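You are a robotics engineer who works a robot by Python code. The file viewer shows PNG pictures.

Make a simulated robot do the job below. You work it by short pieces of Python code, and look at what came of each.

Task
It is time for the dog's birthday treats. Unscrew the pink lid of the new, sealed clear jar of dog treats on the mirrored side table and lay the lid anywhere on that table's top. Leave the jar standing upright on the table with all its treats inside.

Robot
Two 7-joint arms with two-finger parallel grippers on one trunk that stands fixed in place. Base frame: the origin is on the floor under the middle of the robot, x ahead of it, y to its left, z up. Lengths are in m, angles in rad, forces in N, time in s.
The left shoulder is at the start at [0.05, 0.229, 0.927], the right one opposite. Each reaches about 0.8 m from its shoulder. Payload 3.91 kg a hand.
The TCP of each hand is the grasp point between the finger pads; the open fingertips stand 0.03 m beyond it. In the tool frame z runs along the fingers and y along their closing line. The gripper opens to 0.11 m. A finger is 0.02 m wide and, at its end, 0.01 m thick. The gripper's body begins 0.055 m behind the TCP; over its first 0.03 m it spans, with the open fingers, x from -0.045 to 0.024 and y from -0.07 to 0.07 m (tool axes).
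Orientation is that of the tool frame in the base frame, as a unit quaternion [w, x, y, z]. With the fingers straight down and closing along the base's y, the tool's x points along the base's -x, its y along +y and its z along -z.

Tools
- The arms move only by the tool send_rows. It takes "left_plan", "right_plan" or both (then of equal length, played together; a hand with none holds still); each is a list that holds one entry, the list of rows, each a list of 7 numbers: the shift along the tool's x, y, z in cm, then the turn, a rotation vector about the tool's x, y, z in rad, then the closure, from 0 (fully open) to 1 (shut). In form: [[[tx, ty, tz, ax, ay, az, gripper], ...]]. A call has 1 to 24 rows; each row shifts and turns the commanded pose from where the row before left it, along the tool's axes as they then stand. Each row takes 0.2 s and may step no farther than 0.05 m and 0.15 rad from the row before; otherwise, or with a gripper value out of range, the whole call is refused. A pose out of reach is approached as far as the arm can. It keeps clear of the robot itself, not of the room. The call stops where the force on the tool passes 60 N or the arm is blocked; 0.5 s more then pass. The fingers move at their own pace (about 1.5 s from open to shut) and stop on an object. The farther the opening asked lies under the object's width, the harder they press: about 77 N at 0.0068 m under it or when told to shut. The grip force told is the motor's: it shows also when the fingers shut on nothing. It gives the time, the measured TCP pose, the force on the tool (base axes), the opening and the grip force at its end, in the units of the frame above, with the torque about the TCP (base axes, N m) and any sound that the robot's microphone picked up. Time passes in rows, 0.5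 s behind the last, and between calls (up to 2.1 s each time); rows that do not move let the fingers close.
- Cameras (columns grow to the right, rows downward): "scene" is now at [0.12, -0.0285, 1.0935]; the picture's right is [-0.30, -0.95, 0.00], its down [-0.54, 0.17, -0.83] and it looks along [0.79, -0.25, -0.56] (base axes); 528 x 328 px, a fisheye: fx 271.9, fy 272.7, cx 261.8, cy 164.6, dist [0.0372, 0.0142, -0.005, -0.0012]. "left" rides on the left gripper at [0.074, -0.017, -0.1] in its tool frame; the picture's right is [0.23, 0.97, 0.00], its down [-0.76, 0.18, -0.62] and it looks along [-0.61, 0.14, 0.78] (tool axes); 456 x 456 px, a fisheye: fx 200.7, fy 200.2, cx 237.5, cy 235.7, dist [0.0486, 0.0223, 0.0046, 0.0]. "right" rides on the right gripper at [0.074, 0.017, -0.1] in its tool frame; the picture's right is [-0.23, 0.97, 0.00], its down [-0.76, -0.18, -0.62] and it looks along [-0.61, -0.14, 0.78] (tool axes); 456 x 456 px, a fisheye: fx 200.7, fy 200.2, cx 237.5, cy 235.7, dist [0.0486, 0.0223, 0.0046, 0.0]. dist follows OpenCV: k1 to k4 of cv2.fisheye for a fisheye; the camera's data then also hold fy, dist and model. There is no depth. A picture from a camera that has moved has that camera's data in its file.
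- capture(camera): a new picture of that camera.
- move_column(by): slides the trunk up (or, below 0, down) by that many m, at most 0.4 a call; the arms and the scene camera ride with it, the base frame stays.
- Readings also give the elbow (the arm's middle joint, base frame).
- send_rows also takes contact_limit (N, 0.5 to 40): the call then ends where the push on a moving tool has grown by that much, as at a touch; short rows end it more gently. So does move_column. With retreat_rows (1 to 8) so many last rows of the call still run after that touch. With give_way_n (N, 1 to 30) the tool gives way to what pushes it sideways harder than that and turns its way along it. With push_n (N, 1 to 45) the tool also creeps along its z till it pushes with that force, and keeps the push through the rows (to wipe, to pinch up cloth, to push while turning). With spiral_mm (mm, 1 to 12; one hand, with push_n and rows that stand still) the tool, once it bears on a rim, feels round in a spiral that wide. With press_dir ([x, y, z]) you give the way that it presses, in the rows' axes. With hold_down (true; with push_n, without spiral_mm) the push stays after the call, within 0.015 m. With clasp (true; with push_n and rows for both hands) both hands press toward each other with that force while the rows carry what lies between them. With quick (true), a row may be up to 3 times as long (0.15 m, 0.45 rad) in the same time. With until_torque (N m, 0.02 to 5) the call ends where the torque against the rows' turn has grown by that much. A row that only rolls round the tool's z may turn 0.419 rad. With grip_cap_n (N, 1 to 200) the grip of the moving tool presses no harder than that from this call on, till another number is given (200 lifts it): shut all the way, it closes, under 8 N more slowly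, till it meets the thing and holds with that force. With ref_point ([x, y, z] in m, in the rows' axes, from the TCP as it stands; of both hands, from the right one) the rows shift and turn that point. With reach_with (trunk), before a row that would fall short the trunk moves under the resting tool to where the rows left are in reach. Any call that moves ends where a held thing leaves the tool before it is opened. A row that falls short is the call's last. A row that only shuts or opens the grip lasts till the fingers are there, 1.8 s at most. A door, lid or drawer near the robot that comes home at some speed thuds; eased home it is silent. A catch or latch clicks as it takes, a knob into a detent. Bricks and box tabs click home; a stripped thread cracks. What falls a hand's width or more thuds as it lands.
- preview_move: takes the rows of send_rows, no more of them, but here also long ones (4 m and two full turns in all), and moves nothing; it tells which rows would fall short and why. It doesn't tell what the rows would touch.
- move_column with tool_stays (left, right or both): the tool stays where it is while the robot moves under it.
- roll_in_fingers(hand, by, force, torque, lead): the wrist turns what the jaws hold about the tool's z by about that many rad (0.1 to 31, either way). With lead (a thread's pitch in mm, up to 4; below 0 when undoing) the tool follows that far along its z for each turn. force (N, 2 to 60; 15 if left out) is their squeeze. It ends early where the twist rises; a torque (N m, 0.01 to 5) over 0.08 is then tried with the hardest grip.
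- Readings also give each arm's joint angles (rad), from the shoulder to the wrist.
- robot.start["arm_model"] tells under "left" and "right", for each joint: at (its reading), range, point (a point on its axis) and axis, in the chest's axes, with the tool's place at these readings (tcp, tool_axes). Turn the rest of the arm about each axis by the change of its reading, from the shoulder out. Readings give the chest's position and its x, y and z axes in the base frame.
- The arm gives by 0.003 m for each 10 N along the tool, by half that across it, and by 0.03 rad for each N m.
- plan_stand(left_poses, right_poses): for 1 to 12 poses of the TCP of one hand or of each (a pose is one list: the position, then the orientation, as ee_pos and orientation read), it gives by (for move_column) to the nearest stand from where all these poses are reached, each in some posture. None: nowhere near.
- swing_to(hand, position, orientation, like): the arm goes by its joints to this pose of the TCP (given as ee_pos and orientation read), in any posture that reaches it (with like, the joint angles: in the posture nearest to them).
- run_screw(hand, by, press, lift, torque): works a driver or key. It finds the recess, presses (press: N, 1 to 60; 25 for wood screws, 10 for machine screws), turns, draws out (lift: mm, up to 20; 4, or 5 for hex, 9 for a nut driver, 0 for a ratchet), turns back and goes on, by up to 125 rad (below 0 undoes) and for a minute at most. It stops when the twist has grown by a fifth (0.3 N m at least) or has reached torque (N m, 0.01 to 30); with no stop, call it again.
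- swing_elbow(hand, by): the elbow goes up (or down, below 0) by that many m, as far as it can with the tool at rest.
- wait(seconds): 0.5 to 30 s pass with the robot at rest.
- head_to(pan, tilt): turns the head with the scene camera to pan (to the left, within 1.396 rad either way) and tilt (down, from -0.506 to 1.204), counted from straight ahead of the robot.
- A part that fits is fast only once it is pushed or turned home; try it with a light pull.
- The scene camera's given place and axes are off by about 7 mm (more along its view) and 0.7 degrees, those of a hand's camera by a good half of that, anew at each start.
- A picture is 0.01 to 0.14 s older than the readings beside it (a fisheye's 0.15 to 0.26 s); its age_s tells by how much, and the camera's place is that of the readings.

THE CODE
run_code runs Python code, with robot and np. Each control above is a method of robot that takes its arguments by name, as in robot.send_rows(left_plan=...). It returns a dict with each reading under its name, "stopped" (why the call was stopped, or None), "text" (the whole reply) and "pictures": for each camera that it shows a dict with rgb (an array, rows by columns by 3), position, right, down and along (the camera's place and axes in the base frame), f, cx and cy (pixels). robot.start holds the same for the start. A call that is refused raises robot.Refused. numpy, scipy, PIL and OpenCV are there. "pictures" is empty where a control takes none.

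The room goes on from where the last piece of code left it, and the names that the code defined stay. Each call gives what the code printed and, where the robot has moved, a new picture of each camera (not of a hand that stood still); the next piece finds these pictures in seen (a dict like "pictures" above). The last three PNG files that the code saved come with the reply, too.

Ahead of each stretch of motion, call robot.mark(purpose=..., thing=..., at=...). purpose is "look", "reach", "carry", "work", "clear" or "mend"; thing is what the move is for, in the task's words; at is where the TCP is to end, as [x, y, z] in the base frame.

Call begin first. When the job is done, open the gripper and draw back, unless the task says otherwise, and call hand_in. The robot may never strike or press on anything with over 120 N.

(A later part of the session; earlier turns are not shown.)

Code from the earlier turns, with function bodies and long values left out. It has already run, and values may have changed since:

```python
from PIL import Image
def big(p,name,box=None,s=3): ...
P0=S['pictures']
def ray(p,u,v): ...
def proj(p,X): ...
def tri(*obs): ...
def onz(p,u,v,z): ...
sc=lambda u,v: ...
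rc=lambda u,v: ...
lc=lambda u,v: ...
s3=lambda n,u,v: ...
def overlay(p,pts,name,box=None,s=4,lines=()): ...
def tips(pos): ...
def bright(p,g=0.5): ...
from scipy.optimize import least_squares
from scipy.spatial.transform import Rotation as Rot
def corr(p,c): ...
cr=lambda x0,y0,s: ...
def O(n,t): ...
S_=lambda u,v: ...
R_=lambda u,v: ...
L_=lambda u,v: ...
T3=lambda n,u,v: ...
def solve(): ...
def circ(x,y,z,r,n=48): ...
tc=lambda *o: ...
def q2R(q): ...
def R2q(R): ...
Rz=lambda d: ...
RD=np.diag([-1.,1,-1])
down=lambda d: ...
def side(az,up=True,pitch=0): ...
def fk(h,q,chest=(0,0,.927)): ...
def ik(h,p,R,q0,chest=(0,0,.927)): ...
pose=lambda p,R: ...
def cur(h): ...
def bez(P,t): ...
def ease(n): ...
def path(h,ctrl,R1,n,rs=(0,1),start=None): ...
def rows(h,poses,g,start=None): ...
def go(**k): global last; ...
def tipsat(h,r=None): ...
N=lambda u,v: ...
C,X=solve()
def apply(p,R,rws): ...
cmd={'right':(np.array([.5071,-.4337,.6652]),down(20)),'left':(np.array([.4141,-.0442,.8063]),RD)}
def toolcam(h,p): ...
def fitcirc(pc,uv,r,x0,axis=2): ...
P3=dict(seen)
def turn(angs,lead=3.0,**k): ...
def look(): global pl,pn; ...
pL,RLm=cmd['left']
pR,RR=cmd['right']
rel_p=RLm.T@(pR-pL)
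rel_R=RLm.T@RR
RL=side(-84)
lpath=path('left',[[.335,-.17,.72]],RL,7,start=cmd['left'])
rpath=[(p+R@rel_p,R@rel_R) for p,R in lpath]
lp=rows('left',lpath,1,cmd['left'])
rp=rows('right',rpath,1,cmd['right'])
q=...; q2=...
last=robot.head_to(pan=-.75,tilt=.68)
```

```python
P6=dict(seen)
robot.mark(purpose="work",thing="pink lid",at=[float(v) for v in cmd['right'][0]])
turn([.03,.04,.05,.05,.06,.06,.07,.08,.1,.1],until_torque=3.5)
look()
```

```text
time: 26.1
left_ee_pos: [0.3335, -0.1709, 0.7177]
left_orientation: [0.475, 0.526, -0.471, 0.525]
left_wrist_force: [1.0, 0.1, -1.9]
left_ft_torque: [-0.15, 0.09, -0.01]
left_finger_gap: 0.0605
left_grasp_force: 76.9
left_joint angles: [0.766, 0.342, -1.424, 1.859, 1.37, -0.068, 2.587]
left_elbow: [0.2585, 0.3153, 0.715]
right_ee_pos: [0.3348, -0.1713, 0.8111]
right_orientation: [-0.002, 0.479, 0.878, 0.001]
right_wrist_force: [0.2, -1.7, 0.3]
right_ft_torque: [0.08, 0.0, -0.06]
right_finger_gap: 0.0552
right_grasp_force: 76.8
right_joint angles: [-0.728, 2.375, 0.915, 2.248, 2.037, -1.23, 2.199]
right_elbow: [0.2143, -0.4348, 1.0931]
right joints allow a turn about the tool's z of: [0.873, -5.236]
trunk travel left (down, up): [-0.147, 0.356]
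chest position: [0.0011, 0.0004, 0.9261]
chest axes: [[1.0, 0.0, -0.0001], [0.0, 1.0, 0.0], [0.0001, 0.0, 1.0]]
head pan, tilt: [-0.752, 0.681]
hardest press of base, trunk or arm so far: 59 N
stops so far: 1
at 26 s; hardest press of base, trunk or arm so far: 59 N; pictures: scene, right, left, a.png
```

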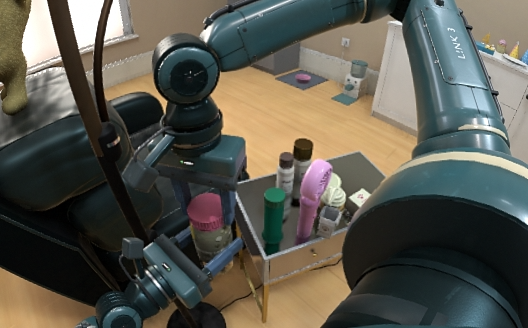

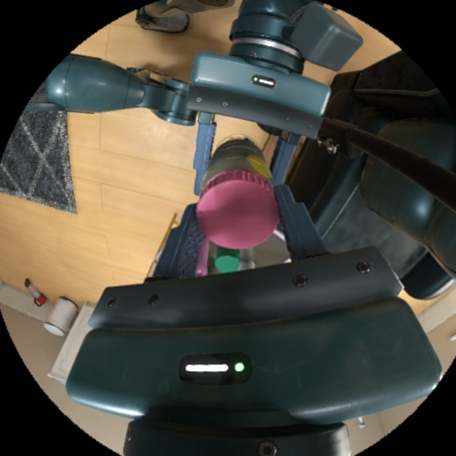

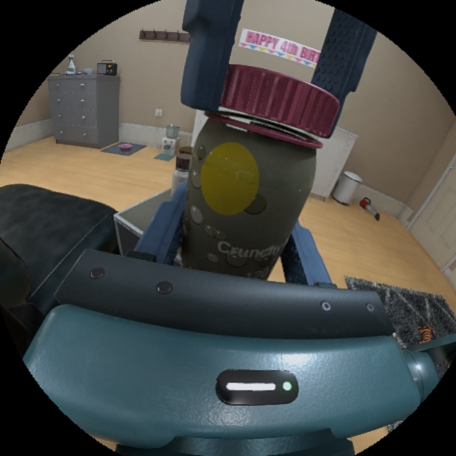

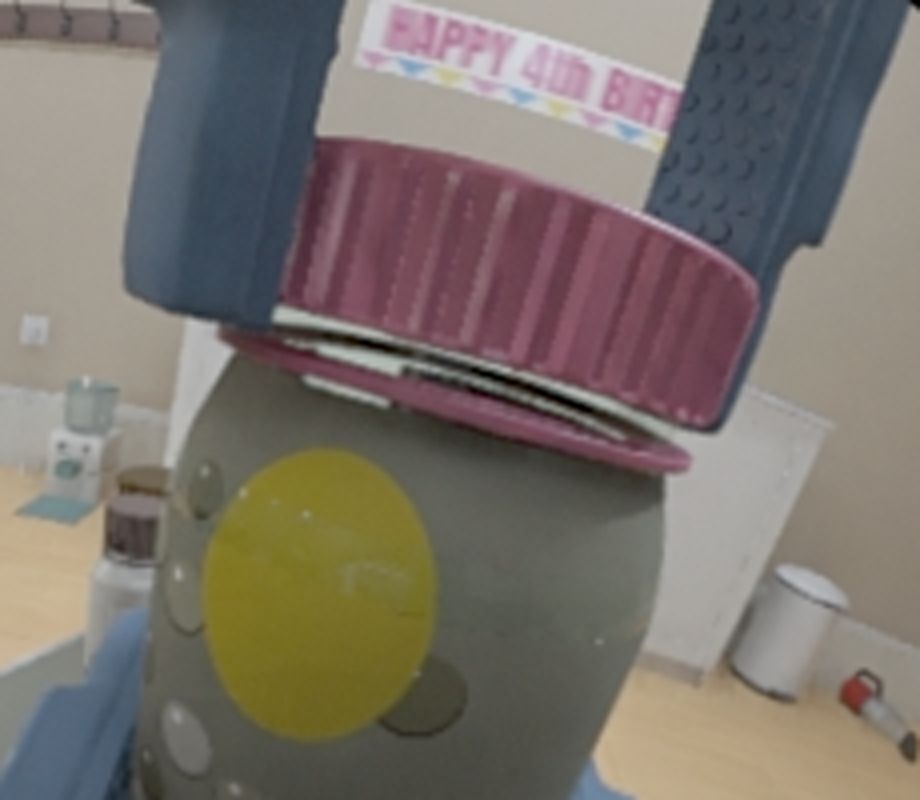

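```python
P7=dict(seen)
ps_=corr(P7['scene'],C['scene']);pr_=corr(P7['right'],C['right'])
lamp=[np.linspace([.478,-.094,.05],[.478,-.094,1.1],30),np.linspace([.478,-.12,.55],[.478,-.12,1.1],30)]
pR,RR=cur('right')
overlay(bright(ps_,.7),[pR+RR@[.074,.017,-.1]],'a.png',(30,0,300,300),4,lamp+[circ(pR[0],pR[1],pR[2]+.11,.105)])
overlay(bright(pr_,.6),[],'b.png',(256,80,456,260),4,lamp)
s3c=corr(P3['scene'],C['scene'])
for uv in[(238,150),(240,125),(242,95),(247,60),(258,30),(272,0)]:
    o,d=ray(s3c,*uv);print((o+d*(.478-o[0])/d[0]).round(3))
```

```text
[ 0.478 -0.099  0.864]
[ 0.478 -0.104  0.908]
[ 0.478 -0.109  0.956]
[ 0.478 -0.117  1.007]
[ 0.478 -0.133  1.047]
[ 0.478 -0.152  1.088]
at 26 s; hardest press of base, trunk or arm so far: 59 N; pictures: a.png, b.png
```

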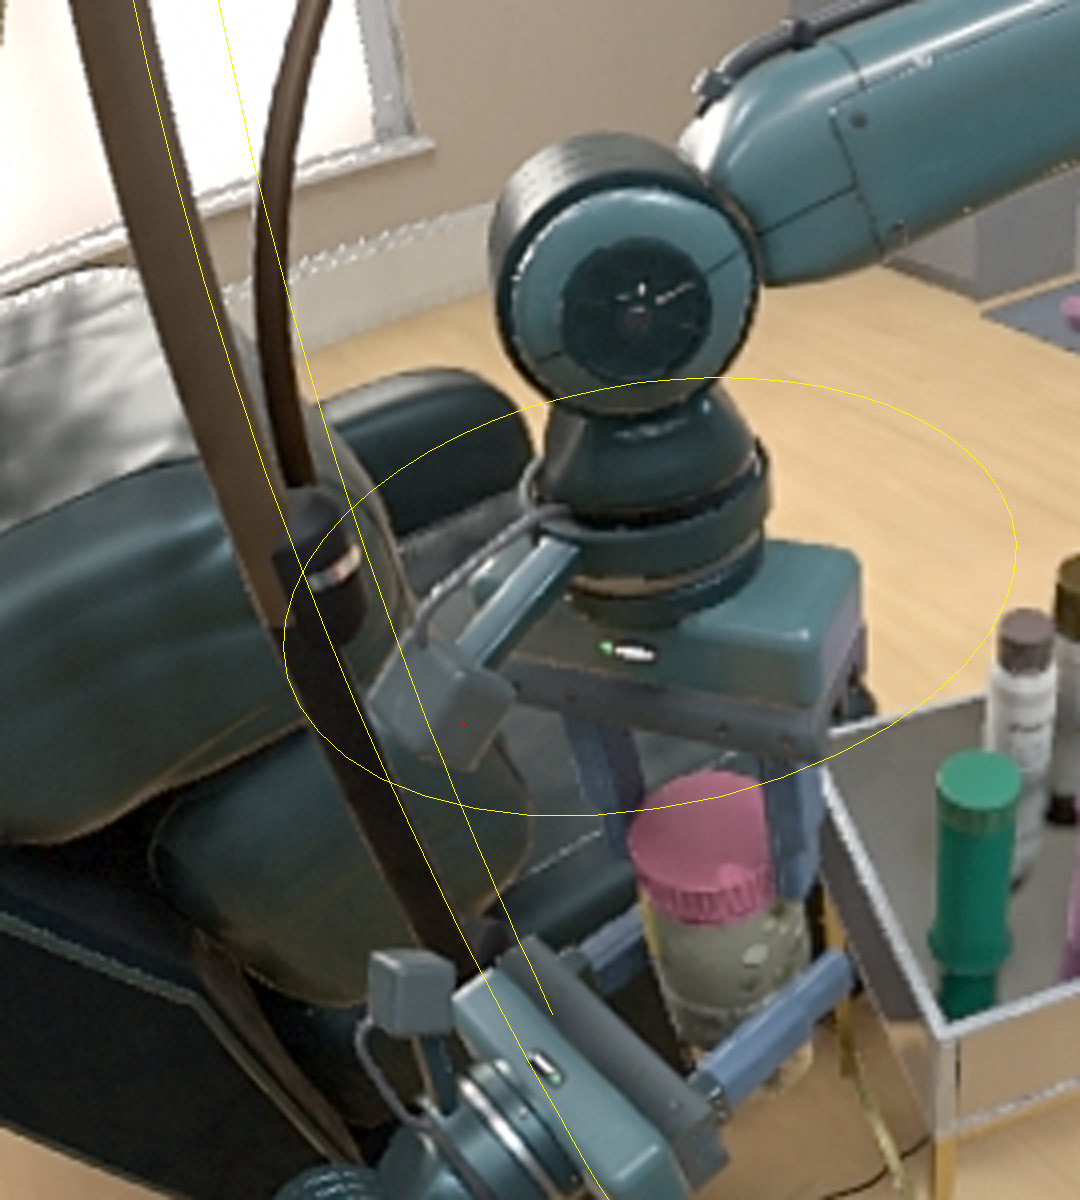

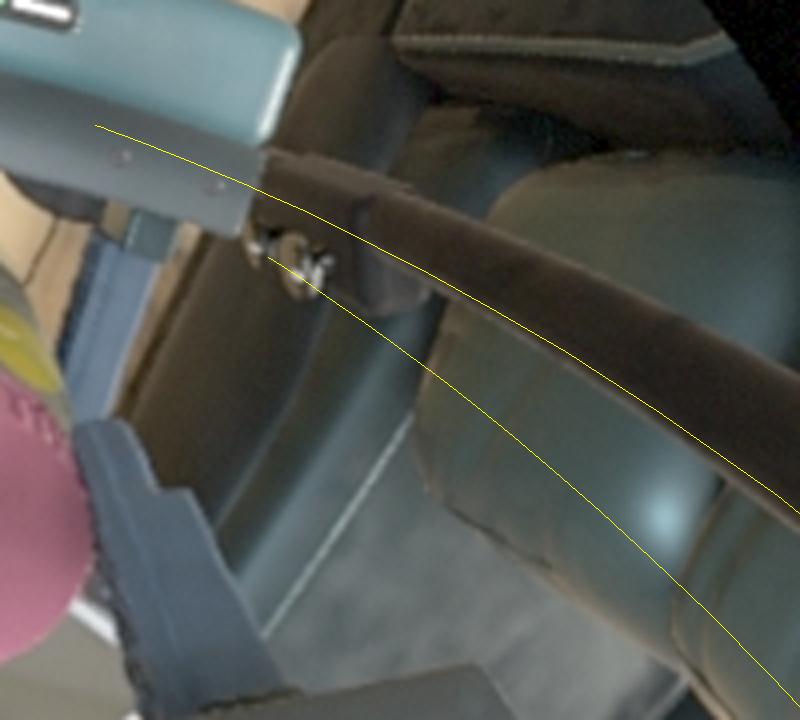

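```python
turn([.149]*24,until_torque=2.5)
look()
```

```text
time: 31.4
left_ee_pos: [0.334, -0.1704, 0.719]
left_orientation: [0.477, 0.524, -0.47, 0.527]
left_wrist_force: [3.0, 2.1, -2.7]
left_ft_torque: [-0.38, 0.08, 0.06]
left_finger_gap: 0.0605
left_grasp_force: 76.3
left_joint angles: [0.773, 0.344, -1.433, 1.859, 1.372, -0.052, 2.588]
left_elbow: [0.2625, 0.3149, 0.7164]
right_ee_pos: [0.3338, -0.1718, 0.8149]
right_orientation: [-0.001, 0.962, -0.274, -0.003]
right_wrist_force: [-2.4, -0.6, 1.8]
right_ft_torque: [0.18, 0.14, -0.1]
right_finger_gap: 0.0552
right_grasp_force: 76.4
right_joint angles: [-0.876, 2.307, 1.096, 2.243, 1.976, -1.354, -1.333]
right_elbow: [0.2259, -0.4459, 1.0619]
right joints allow a turn about the tool's z of: [4.538, -1.745]
trunk travel left (down, up): [-0.147, 0.356]
chest position: [0.0011, 0.0003, 0.9261]
chest axes: [[1.0, 0.0, -0.0001], [0.0, 1.0, 0.0002], [0.0001, -0.0002, 1.0]]
head pan, tilt: [-0.752, 0.681]
hardest press of base, trunk or arm so far: 59 N
stops so far: 1
at 31 s; hardest press of base, trunk or arm so far: 59 N; pictures: scene, right, left, a.png
```

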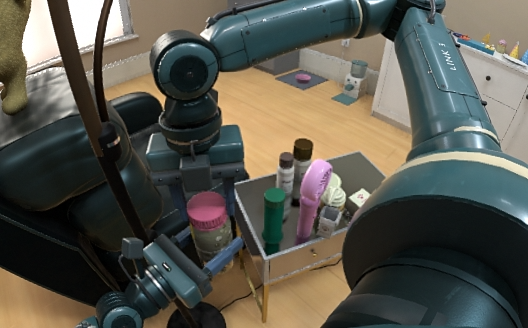

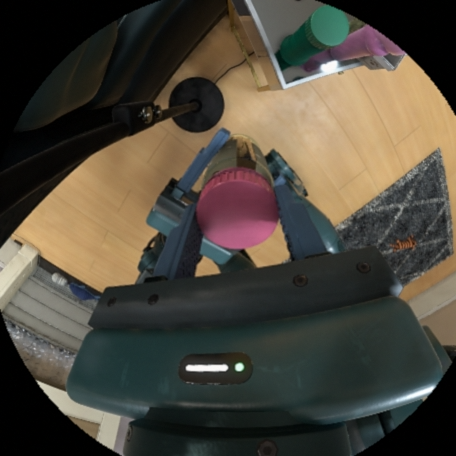

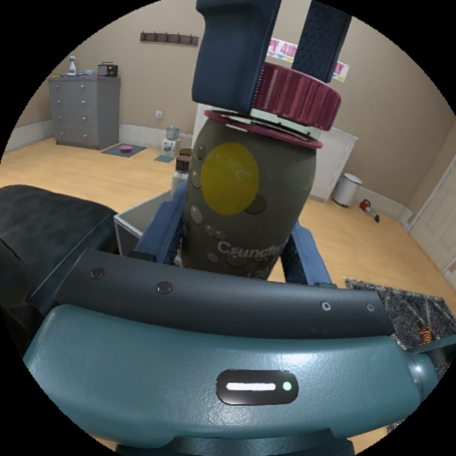

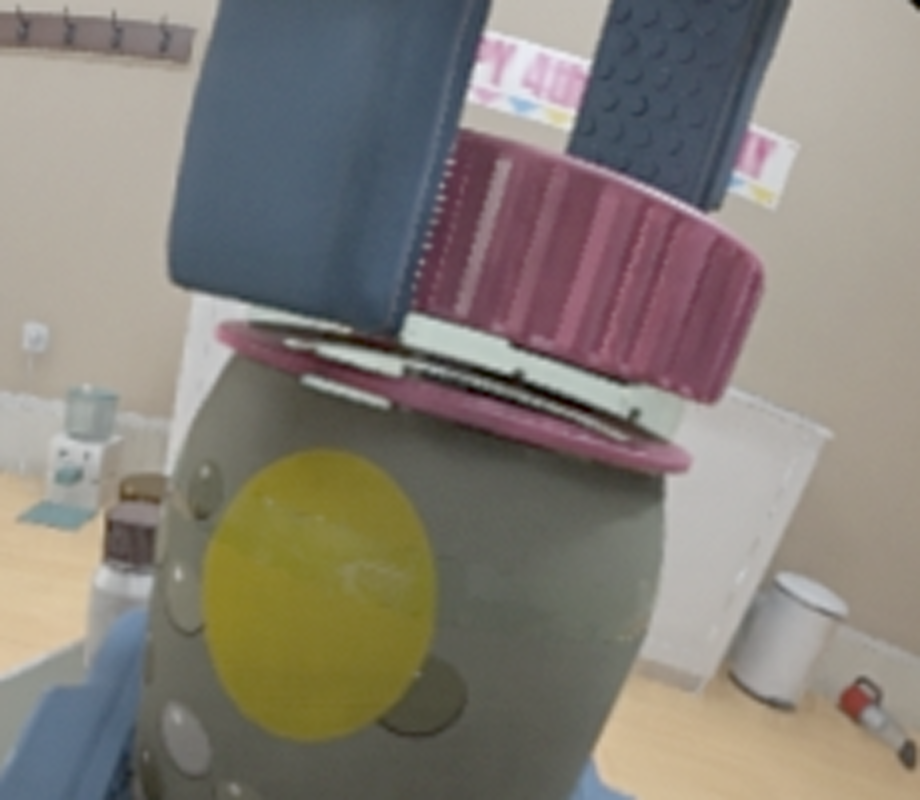

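```python
turn([.145]*11,lead=8,until_torque=2.5)
z0=cur('right')[0][2]
go(right_plan=[[[0,0,-.15,0,0,0,1]]*4+[[0,0,-.4,0,0,0,1]]*4],contact_limit=4)
look()
```

```text
time: 33.9
left_ee_pos: [0.3351, -0.1707, 0.7188]
left_orientation: [0.475, 0.524, -0.474, 0.524]
left_wrist_force: [-0.1, 0.3, -2.4]
left_ft_torque: [-0.01, 0.01, 0.01]
left_finger_gap: 0.0605
left_grasp_force: 76.6
left_joint angles: [0.766, 0.342, -1.421, 1.857, 1.368, -0.073, 2.583]
left_elbow: [0.2605, 0.3105, 0.7143]
right_ee_pos: [0.3351, -0.1728, 0.8168]
right_orientation: [-0.001, 0.868, 0.497, -0.003]
right_wrist_force: [0.0, -0.4, 0.8]
right_ft_torque: [0.02, 0.03, 0.0]
right_finger_gap: 0.0552
right_grasp_force: 77.6
right_joint angles: [-0.953, 2.285, 1.183, 2.238, 1.948, -1.414, -2.909]
right_elbow: [0.2301, -0.4501, 1.0454]
right joints allow a turn about the tool's z of: [6.109, 0.0]
trunk travel left (down, up): [-0.147, 0.356]
chest position: [0.0011, 0.0004, 0.9264]
chest axes: [[1.0, 0.0, -0.0001], [0.0, 1.0, 0.0001], [0.0001, -0.0001, 1.0]]
head pan, tilt: [-0.752, 0.681]
hardest press of base, trunk or arm so far: 59 N
stops so far: 1
time: 35.9
left_ee_pos: [0.3352, -0.1706, 0.7188]
left_orientation: [0.474, 0.525, -0.473, 0.525]
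left_wrist_force: [0.5, 0.8, -2.3]
left_ft_torque: [0.04, 0.02, -0.01]
left_finger_gap: 0.0605
left_grasp_force: 76.7
left_joint angles: [0.766, 0.342, -1.421, 1.859, 1.368, -0.073, 2.583]
left_elbow: [0.2605, 0.3105, 0.7143]
right_ee_pos: [0.3366, -0.1718, 0.8399]
right_orientation: [-0.001, 0.868, 0.496, -0.003]
right_wrist_force: [-0.8, -0.6, 0.6]
right_ft_torque: [0.05, 0.0, 0.02]
right_finger_gap: 0.0552
right_grasp_force: 76.6
right_joint angles: [-0.908, 2.29, 1.211, 2.211, 2.011, -1.456, -2.923]
right_elbow: [0.2268, -0.4508, 1.0583]
right joints allow a turn about the tool's z of: [6.109, 0.0]
trunk travel left (down, up): [-0.147, 0.356]
chest position: [0.0011, 0.0004, 0.9264]
chest axes: [[1.0, 0.0, -0.0002], [0.0, 1.0, 0.0], [0.0002, 0.0, 1.0]]
head pan, tilt: [-0.752, 0.681]
hardest press of base, trunk or arm so far: 59 N
stops so far: 1
at 36 s; hardest press of base, trunk or arm so far: 59 N; pictures: scene, right, left, a.png
```

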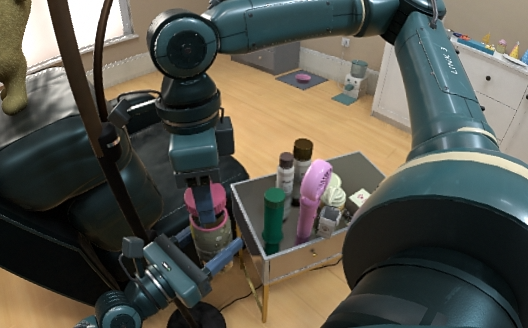

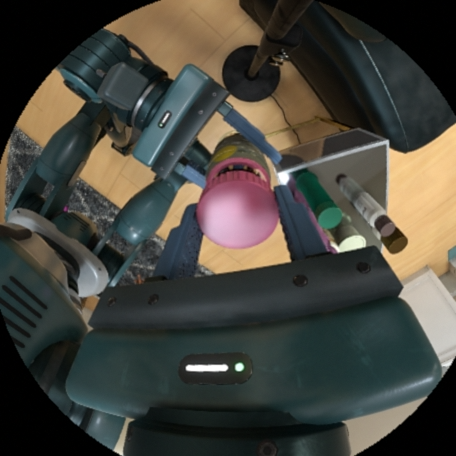

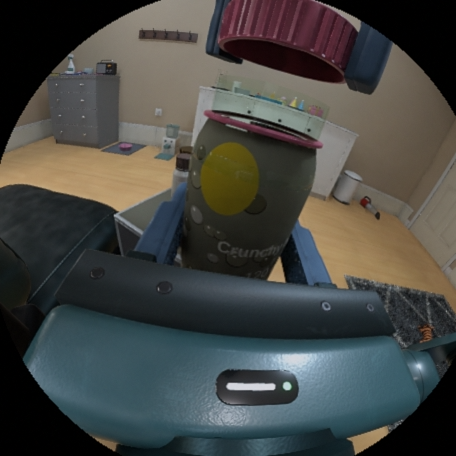

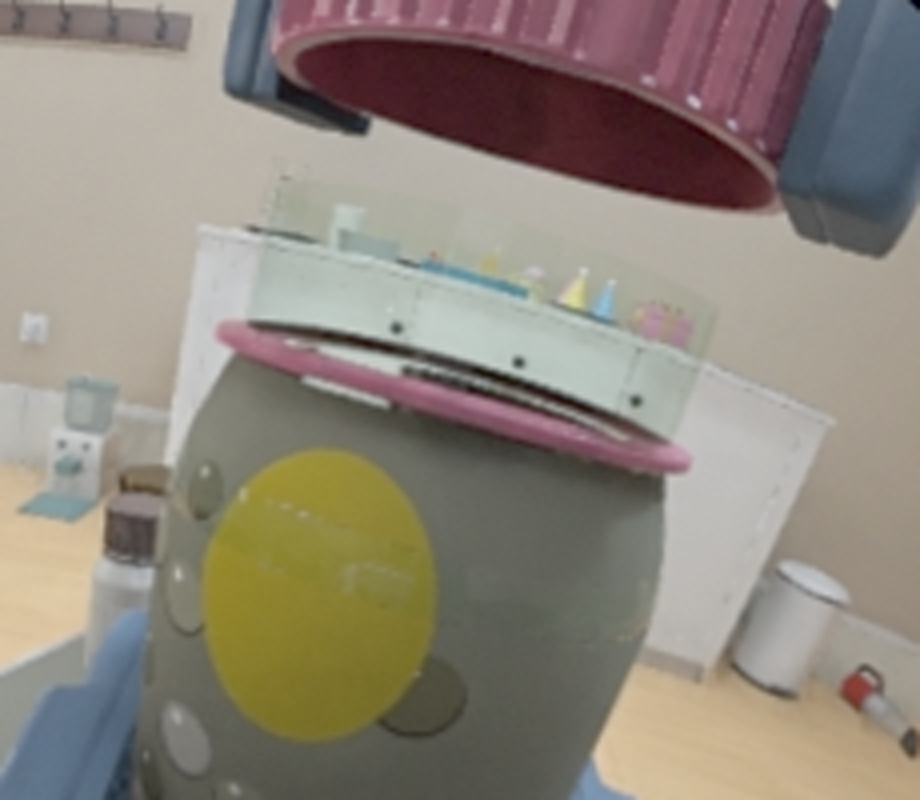

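```python
P8=dict(seen)
cmd['right']=apply(*cmd['right'],[[[0,0,-2.2,0,0,0,1]]])
print(cmd['right'][0],cur('right')[0],Rot.from_matrix(cmd['right'][1].T@cur('right')[1]).as_rotvec())
LP=np.array([.272,-.715])
rpath=path('right',[[.33,-.35,.88],[.275,-.70,.86],[*LP,.78],[*LP,.562]],down(80),23,rs=(.05,.92),start=cmd['right'])
rp=rows('right',rpath,1,cmd['right']);print(np.round(rp[0][5],3))
print(robot.preview_move(right_plan=[rp[0]+[[0,0,3.2,0,0,0,1]]])['text'])
q2=np.array(last['right_joint angles'])
for b_ in rpath[::2]:
    q2,e2=ik('right',*b_,q2);print(b_[0].round(3),q2.round(2),fk('right',q2)[2][3].round(2))
overlay(corr(P0['right'],C['right']),[],'a.png',(60,90,330,300),4,[circ(*LP,.506,.029)])
```

```text
[ 0.33494916 -0.17165074  0.83708652] [ 0.3366 -0.1718  0.8399] [ 0.00611396 -0.00222624 -0.00206869]
right rows 23 max step 4.02 0.139
[-1.896  2.776 -0.155  0.    -0.     0.139  1.   ]
right hand would fall short: row 24 (row 24: joint 1 at its end (1 is at the shoulder); short by 0.029 m and 0.0 rad; another posture of the arm reaches the last pose; with reach_with the robot looks for a place from which the rows are in reach)
[ 0.334 -0.189  0.841] [-0.89  2.23  1.2   2.23  2.   -1.48 -2.96] [ 0.21 -0.46  1.05]
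[ 0.332 -0.236  0.849] [-0.83  2.07  1.16  2.24  1.99 -1.57 -2.83] [ 0.18 -0.49  1.03]
[ 0.327 -0.295  0.854] [-0.78  1.87  1.13  2.22  1.94 -1.7  -2.72] [ 0.13 -0.52  1.  ]
[ 0.319 -0.364  0.857] [-0.74  1.67  1.14  2.15  1.86 -1.85 -2.66] [ 0.09 -0.54  0.96]
[ 0.311 -0.44   0.854] [-0.73  1.51  1.17  2.03  1.73 -1.98 -2.64] [ 0.06 -0.54  0.92]
[ 0.301 -0.518  0.843] [-0.93  1.41  1.36  1.86  1.6  -2.01 -2.66] [ 0.03 -0.54  0.91]
[ 0.29  -0.594  0.821] [-0.95  1.37  1.35  1.64  1.47 -1.96 -2.67] [ 0.02 -0.54  0.9 ]
[ 0.281 -0.659  0.78 ] [-0.99  1.37  1.28  1.41  1.41 -1.83 -2.62] [ 0.02 -0.54  0.9 ]
[ 0.275 -0.698  0.719] [-1.04  1.39  1.12  1.24  1.46 -1.61 -2.47] [ 0.02 -0.54  0.9 ]
[ 0.273 -0.712  0.656] [-1.1   1.44  0.91  1.12  1.6  -1.37 -2.26] [ 0.03 -0.54  0.91]
[ 0.272 -0.715  0.602] [-1.15  1.55  0.64  1.03  1.84 -1.13 -2.04] [ 0.06 -0.54  0.91]
[ 0.272 -0.715  0.562] [-1.15  1.78  0.12  0.94  2.42 -0.86 -2.21] [ 0.12 -0.53  0.94]
at 36 s; hardest press of base, trunk or arm so far: 59 N; pictures: scene, a.png
```

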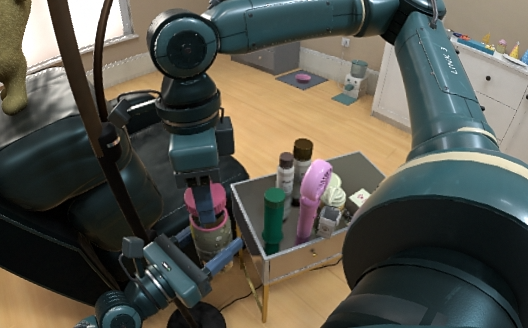

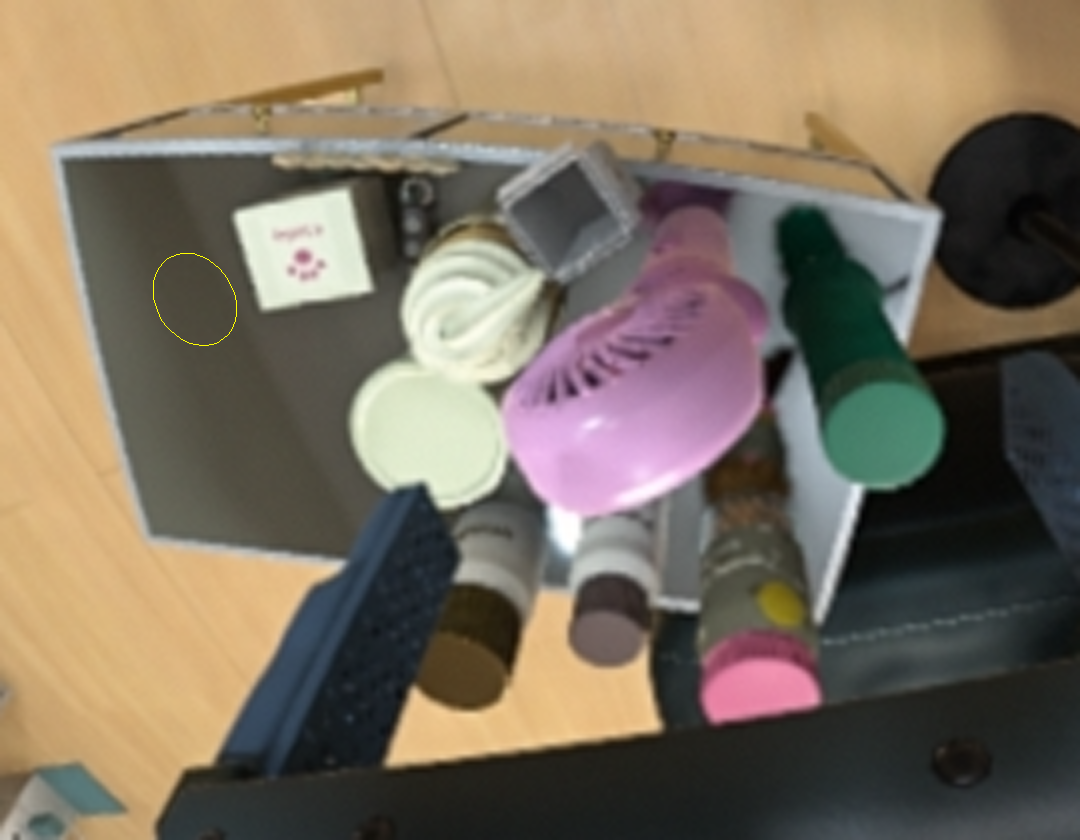

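```python
def test(ctrl,LP,yaw,n=21,rs=(.0,.92)):
    pth=path('right',ctrl+[[*LP,.75],[*LP,.562]],down(yaw),n,rs=rs,start=cmd['right'])
    r_=rows('right',pth,1,cmd['right'])
    t=robot.preview_move(right_plan=[r_[0]+[[0,0,1.1,0,0,0,1]]*3])['text'];print(ctrl,LP,yaw,t[:150]);return pth,r_
for ctrl in([[.33,-.35,.88],[.275,-.70,.86]],[[.24,-.33,.86],[.15,-.62,.84]],[[.22,-.30,.86],[.10,-.55,.80]],[[.40,-.35,.86],[.42,-.72,.84]]):
    for LP_ in([.272,-.715],[.235,-.705]):
        test(ctrl,LP_,80)
```

```text
right rows 21 max step 4.35 0.144
[[0.33, -0.35, 0.88], [0.275, -0.7, 0.86]] [0.272, -0.715] 80 right hand would fall short: row 22, 23, 24 (row 22: joint 1 at its end (1 is at the shoulder); short by 0.006 m and 0.0 rad; another posture of the a
right rows 21 max step 4.34 0.144
[[0.33, -0.35, 0.88], [0.275, -0.7, 0.86]] [0.235, -0.705] 80 every row is in reach
right rows 21 max step 4.31 0.144
[[0.24, -0.33, 0.86], [0.15, -0.62, 0.84]] [0.272, -0.715] 80 every row is in reach
right rows 21 max step 4.27 0.144
[[0.24, -0.33, 0.86], [0.15, -0.62, 0.84]] [0.235, -0.705] 80 every row is in reach
right rows 21 max step 4.29 0.144
[[0.22, -0.3, 0.86], [0.1, -0.55, 0.8]] [0.272, -0.715] 80 every row is in reach
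right rows 21 max step 4.23 0.144
[[0.22, -0.3, 0.86], [0.1, -0.55, 0.8]] [0.235, -0.705] 80 every row is in reach
right rows 21 max step 4.42 0.144
[[0.4, -0.35, 0.86], [0.42, -0.72, 0.84]] [0.272, -0.715] 80 every row is in reach
right rows 21 max step 4.45 0.144
[[0.4, -0.35, 0.86], [0.42, -0.72, 0.84]] [0.235, -0.705] 80 every row is in reach
at 36 s; hardest press of base, trunk or arm so far: 59 N; pictures: scene
```

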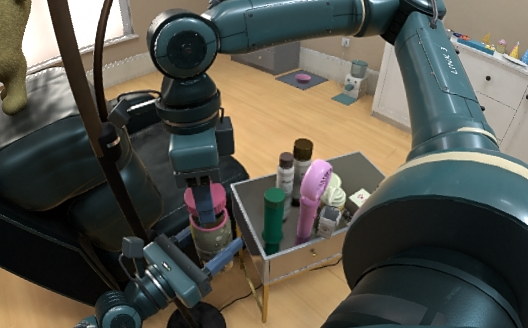

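```python
LP=[.25,-.712]
rpath,rp=test([[.27,-.33,.86],[.19,-.64,.85]],LP,80)
t=robot.preview_move(right_plan=[rp[0]+[[0,0,1.1,0,0,0,1]]*3])['text']
if t.startswith('every row'):
    robot.mark(purpose="carry",thing="pink lid",at=[*LP,.536])
    go(right_plan=rp);cmd['right']=rpath[-1]
```

```text
right rows 21 max step 4.27 0.144
[[0.27, -0.33, 0.86], [0.19, -0.64, 0.85]] [0.25, -0.712] 80 every row is in reach
time: 40.6
left_ee_pos: [0.3351, -0.1706, 0.7189]
left_orientation: [0.475, 0.524, -0.474, 0.524]
left_wrist_force: [-0.2, 0.1, -1.3]
left_ft_torque: [0.0, -0.01, 0.02]
left_finger_gap: 0.0605
left_grasp_force: 76.8
left_joint angles: [0.764, 0.342, -1.419, 1.859, 1.363, -0.075, 2.59]
left_elbow: [0.2585, 0.3144, 0.7119]
right_ee_pos: [0.2485, -0.7149, 0.5656]
right_orientation: [-0.004, -0.644, 0.765, 0.002]
right_wrist_force: [0.0, 0.5, -0.6]
right_ft_torque: [-0.02, -0.02, -0.01]
right_finger_gap: 0.0552
right_grasp_force: 76.5
right_joint angles: [-0.524, 1.34, 0.239, 1.026, 1.543, -1.222, -2.025]
right_elbow: [0.0348, -0.5314, 0.857]
right joints allow a turn about the tool's z of: [5.061, -0.873]
trunk travel left (down, up): [-0.147, 0.356]
chest position: [0.001, 0.0004, 0.9261]
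chest axes: [[1.0, 0.0, 0.0], [0.0, 1.0, 0.0], [0.0, 0.0, 1.0]]
head pan, tilt: [-0.752, 0.681]
hardest press of base, trunk or arm so far: 59 N
stops so far: 1
at 41 s; hardest press of base, trunk or arm so far: 59 N; pictures: scene, right, left
```

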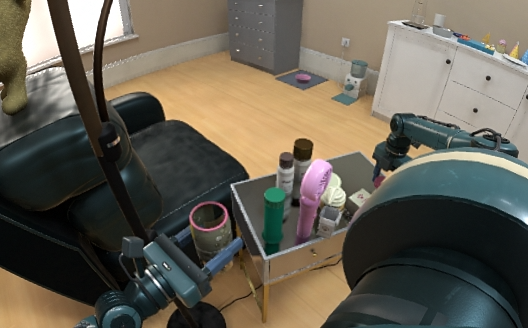

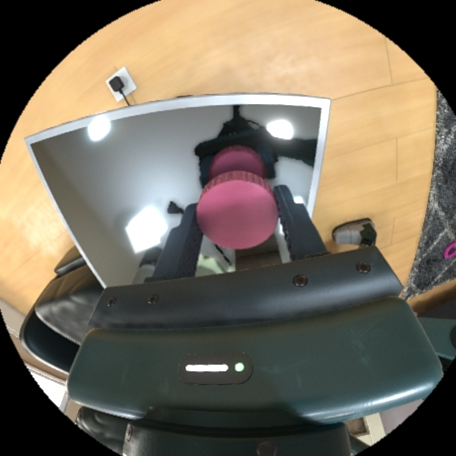

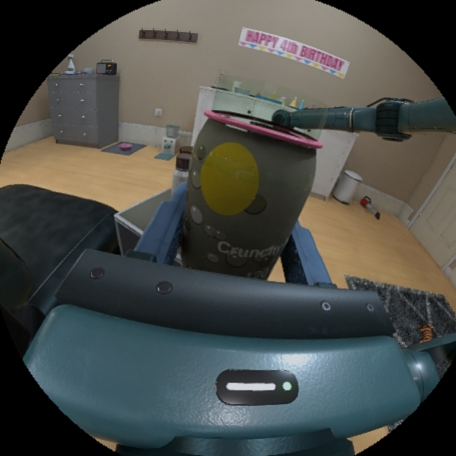

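```python
P9=dict(seen);S9=last
go(right_plan=[[[0,0,.5,0,0,0,1]]*4+[[0,0,.2,0,0,0,1]]*10],contact_limit=3)
overlay(bright(corr(P9['scene'],C['scene']),.7),[],'a.png',(170,180,260,280),9)
```

```text
time: 42.8
left_ee_pos: [0.3351, -0.1706, 0.7188]
left_orientation: [0.475, 0.524, -0.475, 0.524]
left_wrist_force: [-0.9, 0.4, -1.7]
left_ft_torque: [-0.04, 0.03, 0.02]
left_finger_gap: 0.0605
left_grasp_force: 76.5
left_joint angles: [0.766, 0.342, -1.419, 1.859, 1.363, -0.075, 2.59]
left_elbow: [0.2585, 0.3144, 0.7119]
right_ee_pos: [0.2479, -0.7123, 0.5408]
right_orientation: [-0.003, -0.645, 0.765, 0.002]
right_wrist_force: [-0.5, 0.0, 0.3]
right_ft_torque: [0.01, 0.0, 0.01]
right_finger_gap: 0.0552
right_grasp_force: 76.9
right_joint angles: [-0.351, 1.295, 0.08, 0.969, 1.504, -1.199, -2.049]
right_elbow: [0.0413, -0.5291, 0.8411]
right joints allow a turn about the tool's z of: [5.061, -0.873]
trunk travel left (down, up): [-0.146, 0.357]
chest position: [0.001, 0.0004, 0.926]
chest axes: [[1.0, 0.0, -0.0001], [0.0, 1.0, 0.0], [0.0001, 0.0, 1.0]]
head pan, tilt: [-0.752, 0.681]
hardest press of base, trunk or arm so far: 59 N
stops so far: 1
stopped in row 8 (right hand): the force on the tool changed by as much as was asked; the commanded pose now lies on the row's line, as far along as the tool got
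at 43 s; hardest press of base, trunk or arm so far: 59 N; pictures: scene, right, a.png
```

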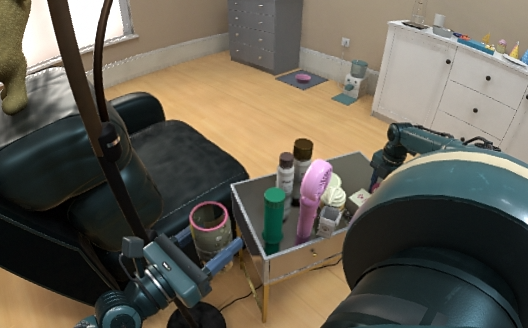

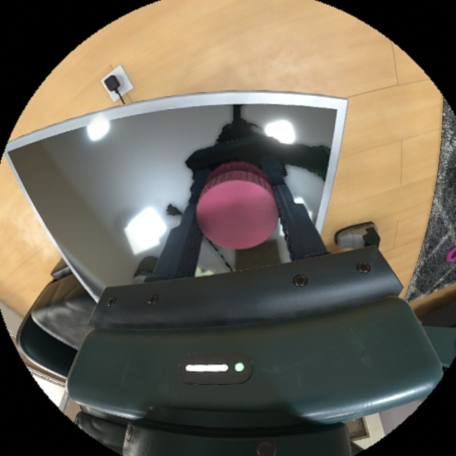

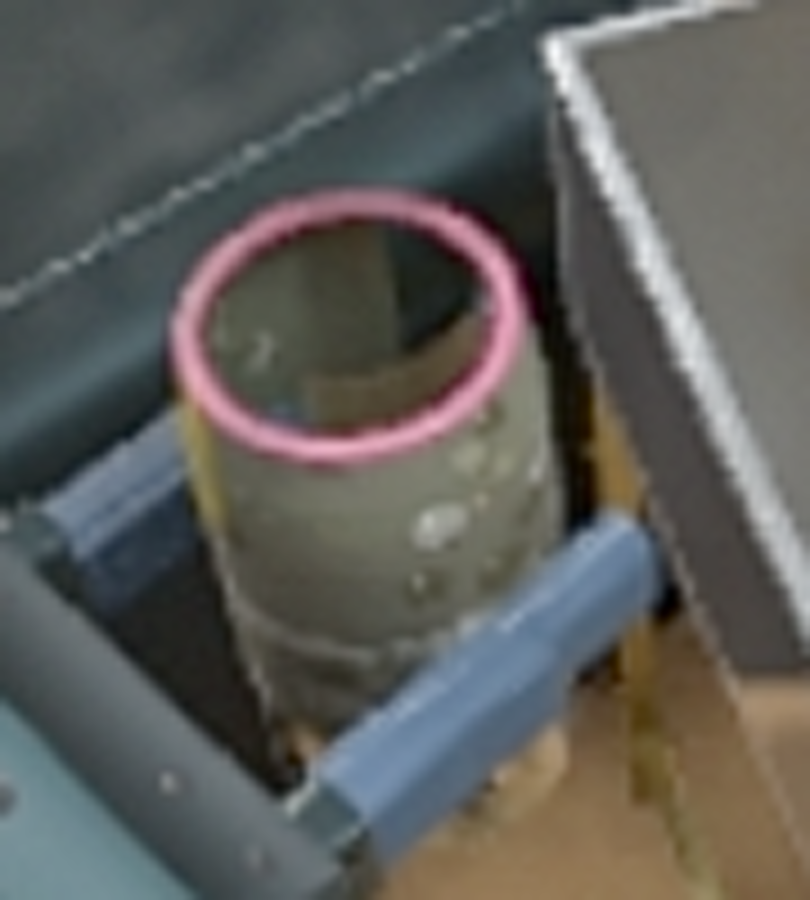

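```python
overlay(bright(toolcam('right',seen['right']),.55),[],'a.png',(150,120,330,270),6,[circ(-.0008,0,.0465,.028)])
cmd['right']=(np.array([.25,-.712,.5395]),down(80))
JA=np.array([.3352,-.1715])
rpath=path('right',[[.25,-.712,.78],[.26,-.66,.87],[.31,-.36,.88],[*JA,.88],[*JA,.845]],down(35),21,rs=(.2,.9),start=cmd['right'])
rp=rows('right',[cmd['right']]+rpath,[.27]+list(np.linspace(.27,.2,21)),cmd['right'])
print(np.array([p for p,R in rpath]).round(3))
print(robot.preview_move(right_plan=[rp[0]+[[0,0,3.3,0,0,0,.2]]*2])['text'])
```

```text
right rows 22 max step 4.5 0.053
[[ 0.25  -0.712  0.56 ]
 [ 0.25  -0.711  0.585]
 [ 0.251 -0.709  0.614]
 [ 0.251 -0.705  0.647]
 [ 0.253 -0.697  0.682]
 [ 0.255 -0.683  0.719]
 [ 0.259 -0.662  0.754]
 [ 0.264 -0.632  0.784]
 [ 0.27  -0.596  0.809]
 [ 0.276 -0.556  0.828]
 [ 0.283 -0.514  0.842]
 [ 0.29  -0.471  0.852]
 [ 0.297 -0.428  0.86 ]
 [ 0.303 -0.386  0.865]
 [ 0.31  -0.346  0.868]
 [ 0.315 -0.307  0.869]
 [ 0.321 -0.271  0.869]
 [ 0.326 -0.239  0.867]
 [ 0.33  -0.21   0.864]
 [ 0.333 -0.186  0.858]
 [ 0.335 -0.172  0.845]]
every row is in reach
at 43 s; hardest press of base, trunk or arm so far: 59 N; pictures: scene, a.png
```

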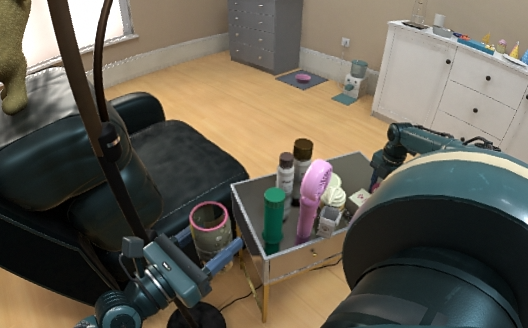

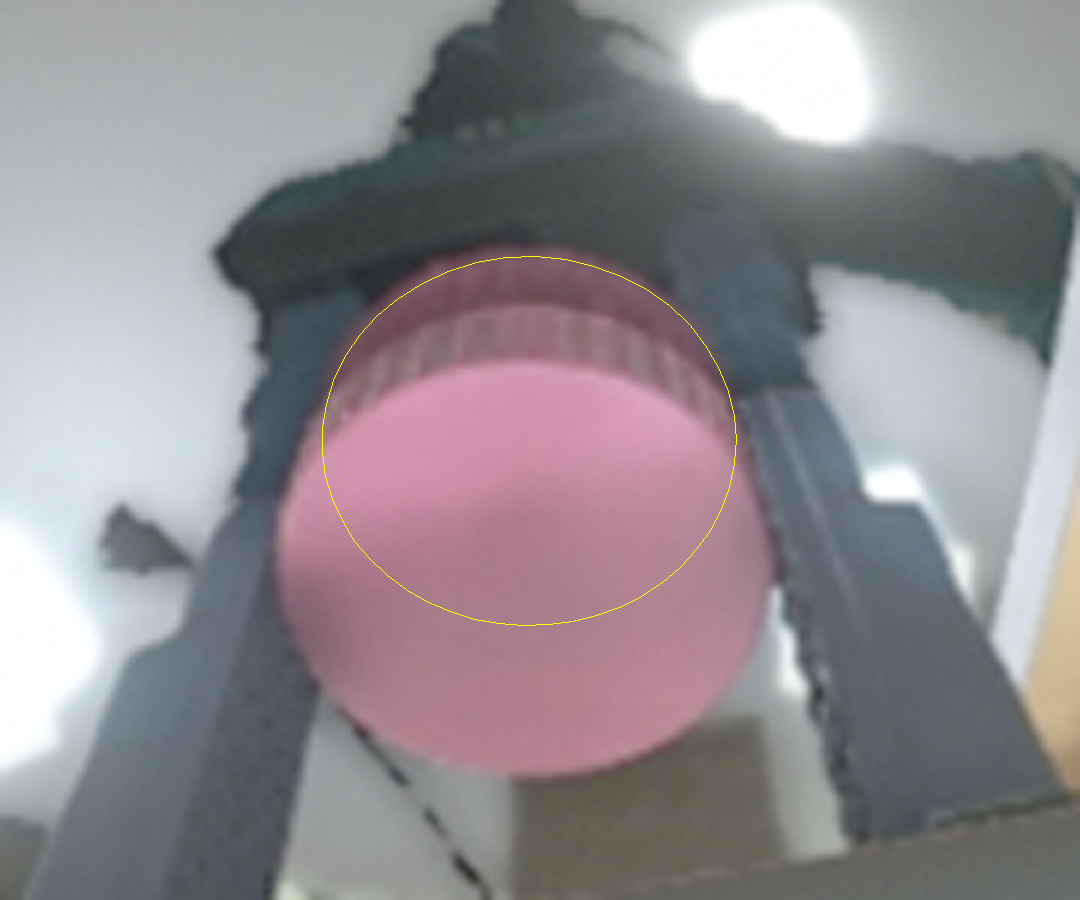

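```python
robot.mark(purpose="clear",thing="pink lid",at=[float(v) for v in rpath[3][0]])
last=robot.send_rows(right_plan=[rp[0][:5]]);print(last['stopped'],last['right_ee_pos'],last['right_finger_gap'])
Image.fromarray(robot.capture(camera='right')['pictures']['right']['rgb']).save('a.png')
if last['stopped'] is None:
    robot.mark(purpose="reach",thing="jar of dog treats",at=[*map(float,JA),.775])
    go(right_plan=[rp[0][5:]]);cmd['right']=rpath[-1]
```

```text
None [0.2501, -0.7066, 0.6469] 0.0801
time: 48.6
left_ee_pos: [0.3351, -0.1706, 0.7187]
left_orientation: [0.476, 0.524, -0.474, 0.523]
left_wrist_force: [0.6, 0.5, -1.4]
left_ft_torque: [0.02, 0.02, 0.01]
left_finger_gap: 0.0605
left_grasp_force: 76.9
left_joint angles: [0.766, 0.342, -1.421, 1.857, 1.374, -0.073, 2.578]
left_elbow: [0.2581, 0.3162, 0.7152]
right_ee_pos: [0.3365, -0.1698, 0.8438]
right_orientation: [-0.003, -0.3, 0.954, 0.0]
right_wrist_force: [0.4, 0.0, 0.6]
right_ft_torque: [0.0, -0.01, 0.0]
right_finger_gap: 0.0891
right_grasp_force: 0.0
right_joint angles: [-0.84, 2.311, 1.148, 2.201, 2.046, -1.426, 0.62]
right_elbow: [0.2223, -0.4466, 1.0701]
right joints allow a turn about the tool's z of: [2.618, -3.665]
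trunk travel left (down, up): [-0.146, 0.357]
chest position: [0.0011, 0.0004, 0.9266]
chest axes: [[1.0, 0.0, -0.0001], [0.0, 1.0, 0.0], [0.0001, 0.0, 1.0]]
head pan, tilt: [-0.752, 0.681]
hardest press of base, trunk or arm so far: 59 N
stops so far: 1
at 49 s; hardest press of base, trunk or arm so far: 59 N; pictures: scene, right, left, a.png
```

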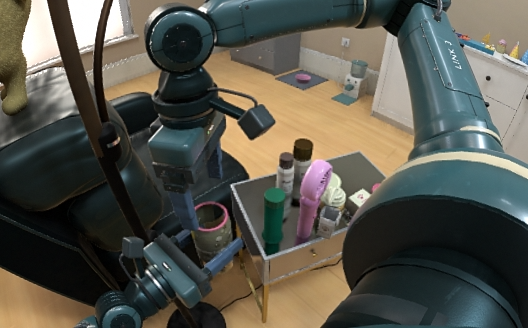

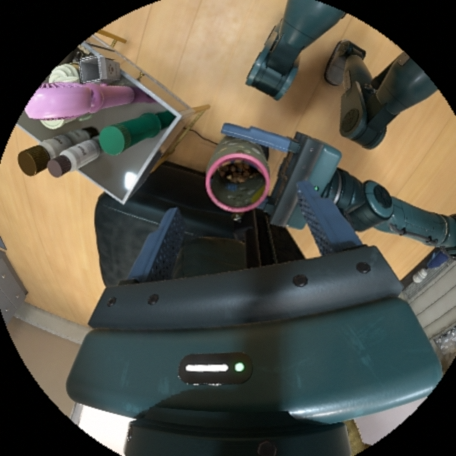

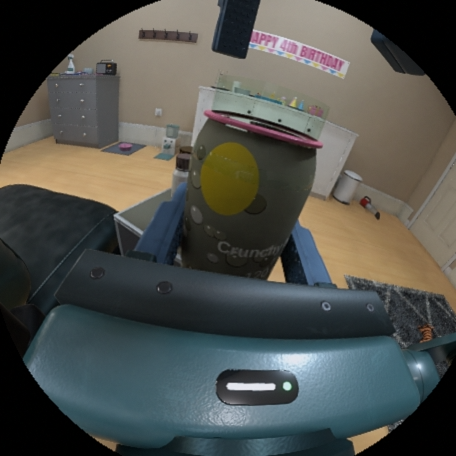

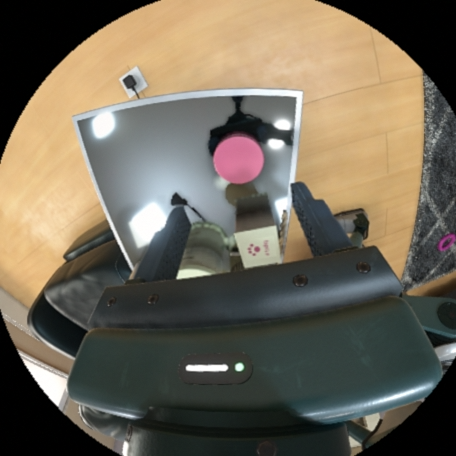

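```python
tcam=toolcam('right',seen['right'])
overlay(bright(tcam,.7),[],'a.png',(170,110,350,250),6,[circ(0,0,.066,.0285)])
im=seen['right']['rgb'].astype(int);m=(im[...,0]-im[...,1]>45)&(im[...,2]-im[...,1]>5);m[:140]=0;m[230:]=0;m[:,:195]=0;m[:,280:]=0
v,u=np.nonzero(m);Q=np.array([onz(tcam,a_,b_,.066) for a_,b_ in zip(u,v)])
s=least_squares(lambda x:np.hypot(Q[:,0]-x[0],Q[:,1]-x[1])-x[2],[0,0,.027]);print(s.x)
pR,RR=cur('right');print(pR+RR@[*s.x[:2],.066],cmd['right'][0]+cmd['right'][1]@[*s.x[:2],.066])
```

```text
[ 0.00051847 -0.00013621  0.02645135]
[ 0.33577507 -0.17032722  0.77780391] [ 0.33485342 -0.17190896  0.779     ]
at 49 s; hardest press of base, trunk or arm so far: 59 N; pictures: a.png
```

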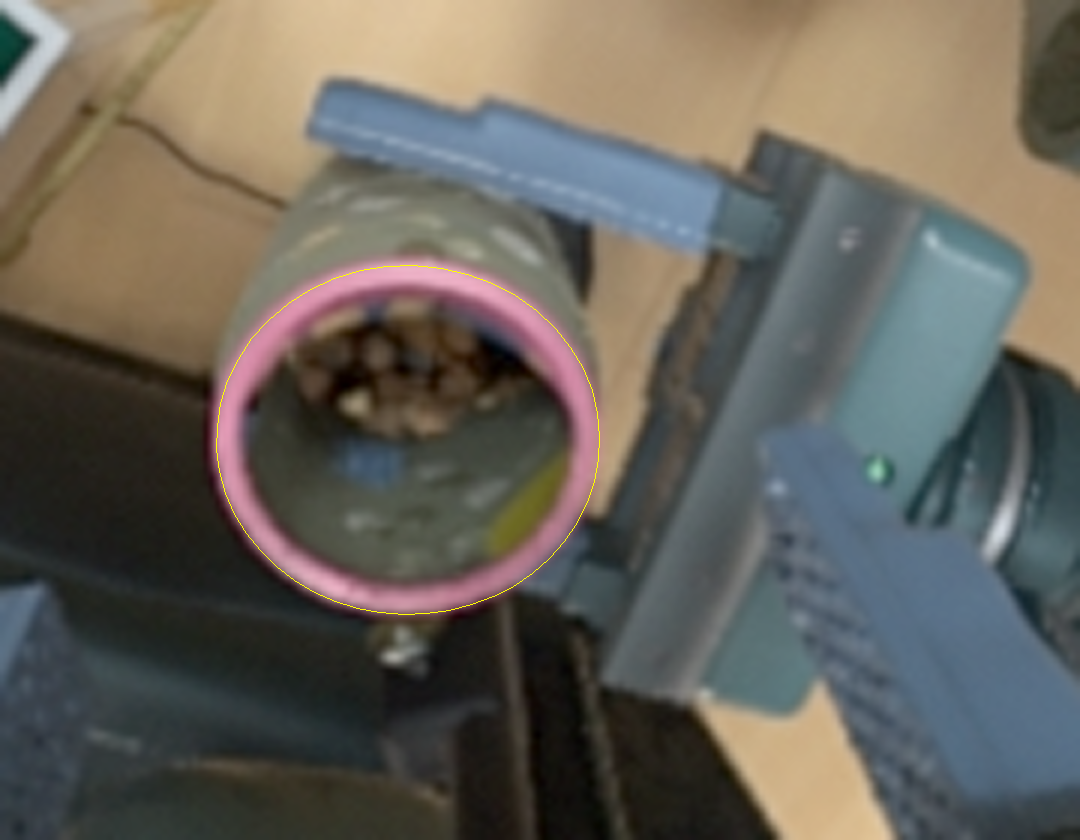

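```python
ps=path('right',[[.335,-.1713,.779]],down(35),5,start=cmd['right'])
go(right_plan=rows('right',ps+[ps[-1]],[.27]*5+[1],cmd['right']),grip_cap_n=40);cmd['right']=ps[-1]
look()
```

```text
right rows 6 max step 1.64 0.0
time: 51.3
left_ee_pos: [0.3351, -0.1708, 0.7188]
left_orientation: [0.475, 0.525, -0.473, 0.524]
left_wrist_force: [0.7, -0.4, -1.6]
left_ft_torque: [0.04, -0.02, 0.0]
left_finger_gap: 0.0605
left_grasp_force: 77.1
left_joint angles: [0.756, 0.339, -1.407, 1.861, 1.363, -0.087, 2.585]
left_elbow: [0.2562, 0.3153, 0.7109]
right_ee_pos: [0.3356, -0.172, 0.7786]
right_orientation: [-0.003, -0.3, 0.954, 0.001]
right_wrist_force: [-1.2, 0.5, -0.2]
right_ft_torque: [0.01, -0.01, -0.02]
right_finger_gap: 0.0614
right_grasp_force: 36.7
right_joint angles: [-0.902, 2.339, 0.991, 2.264, 1.897, -1.25, 0.665]
right_elbow: [0.2379, -0.4401, 1.0585]
right joints allow a turn about the tool's z of: [2.443, -3.665]
trunk travel left (down, up): [-0.146, 0.357]
chest position: [0.0007, 0.0, 0.9255]
chest axes: [[1.0, 0.0, -0.0001], [0.0, 1.0, 0.0], [0.0001, 0.0, 1.0]]
head pan, tilt: [-0.752, 0.681]
hardest press of base, trunk or arm so far: 59 N
stops so far: 1
at 51 s; hardest press of base, trunk or arm so far: 59 N; pictures: scene, right, left, a.png
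```

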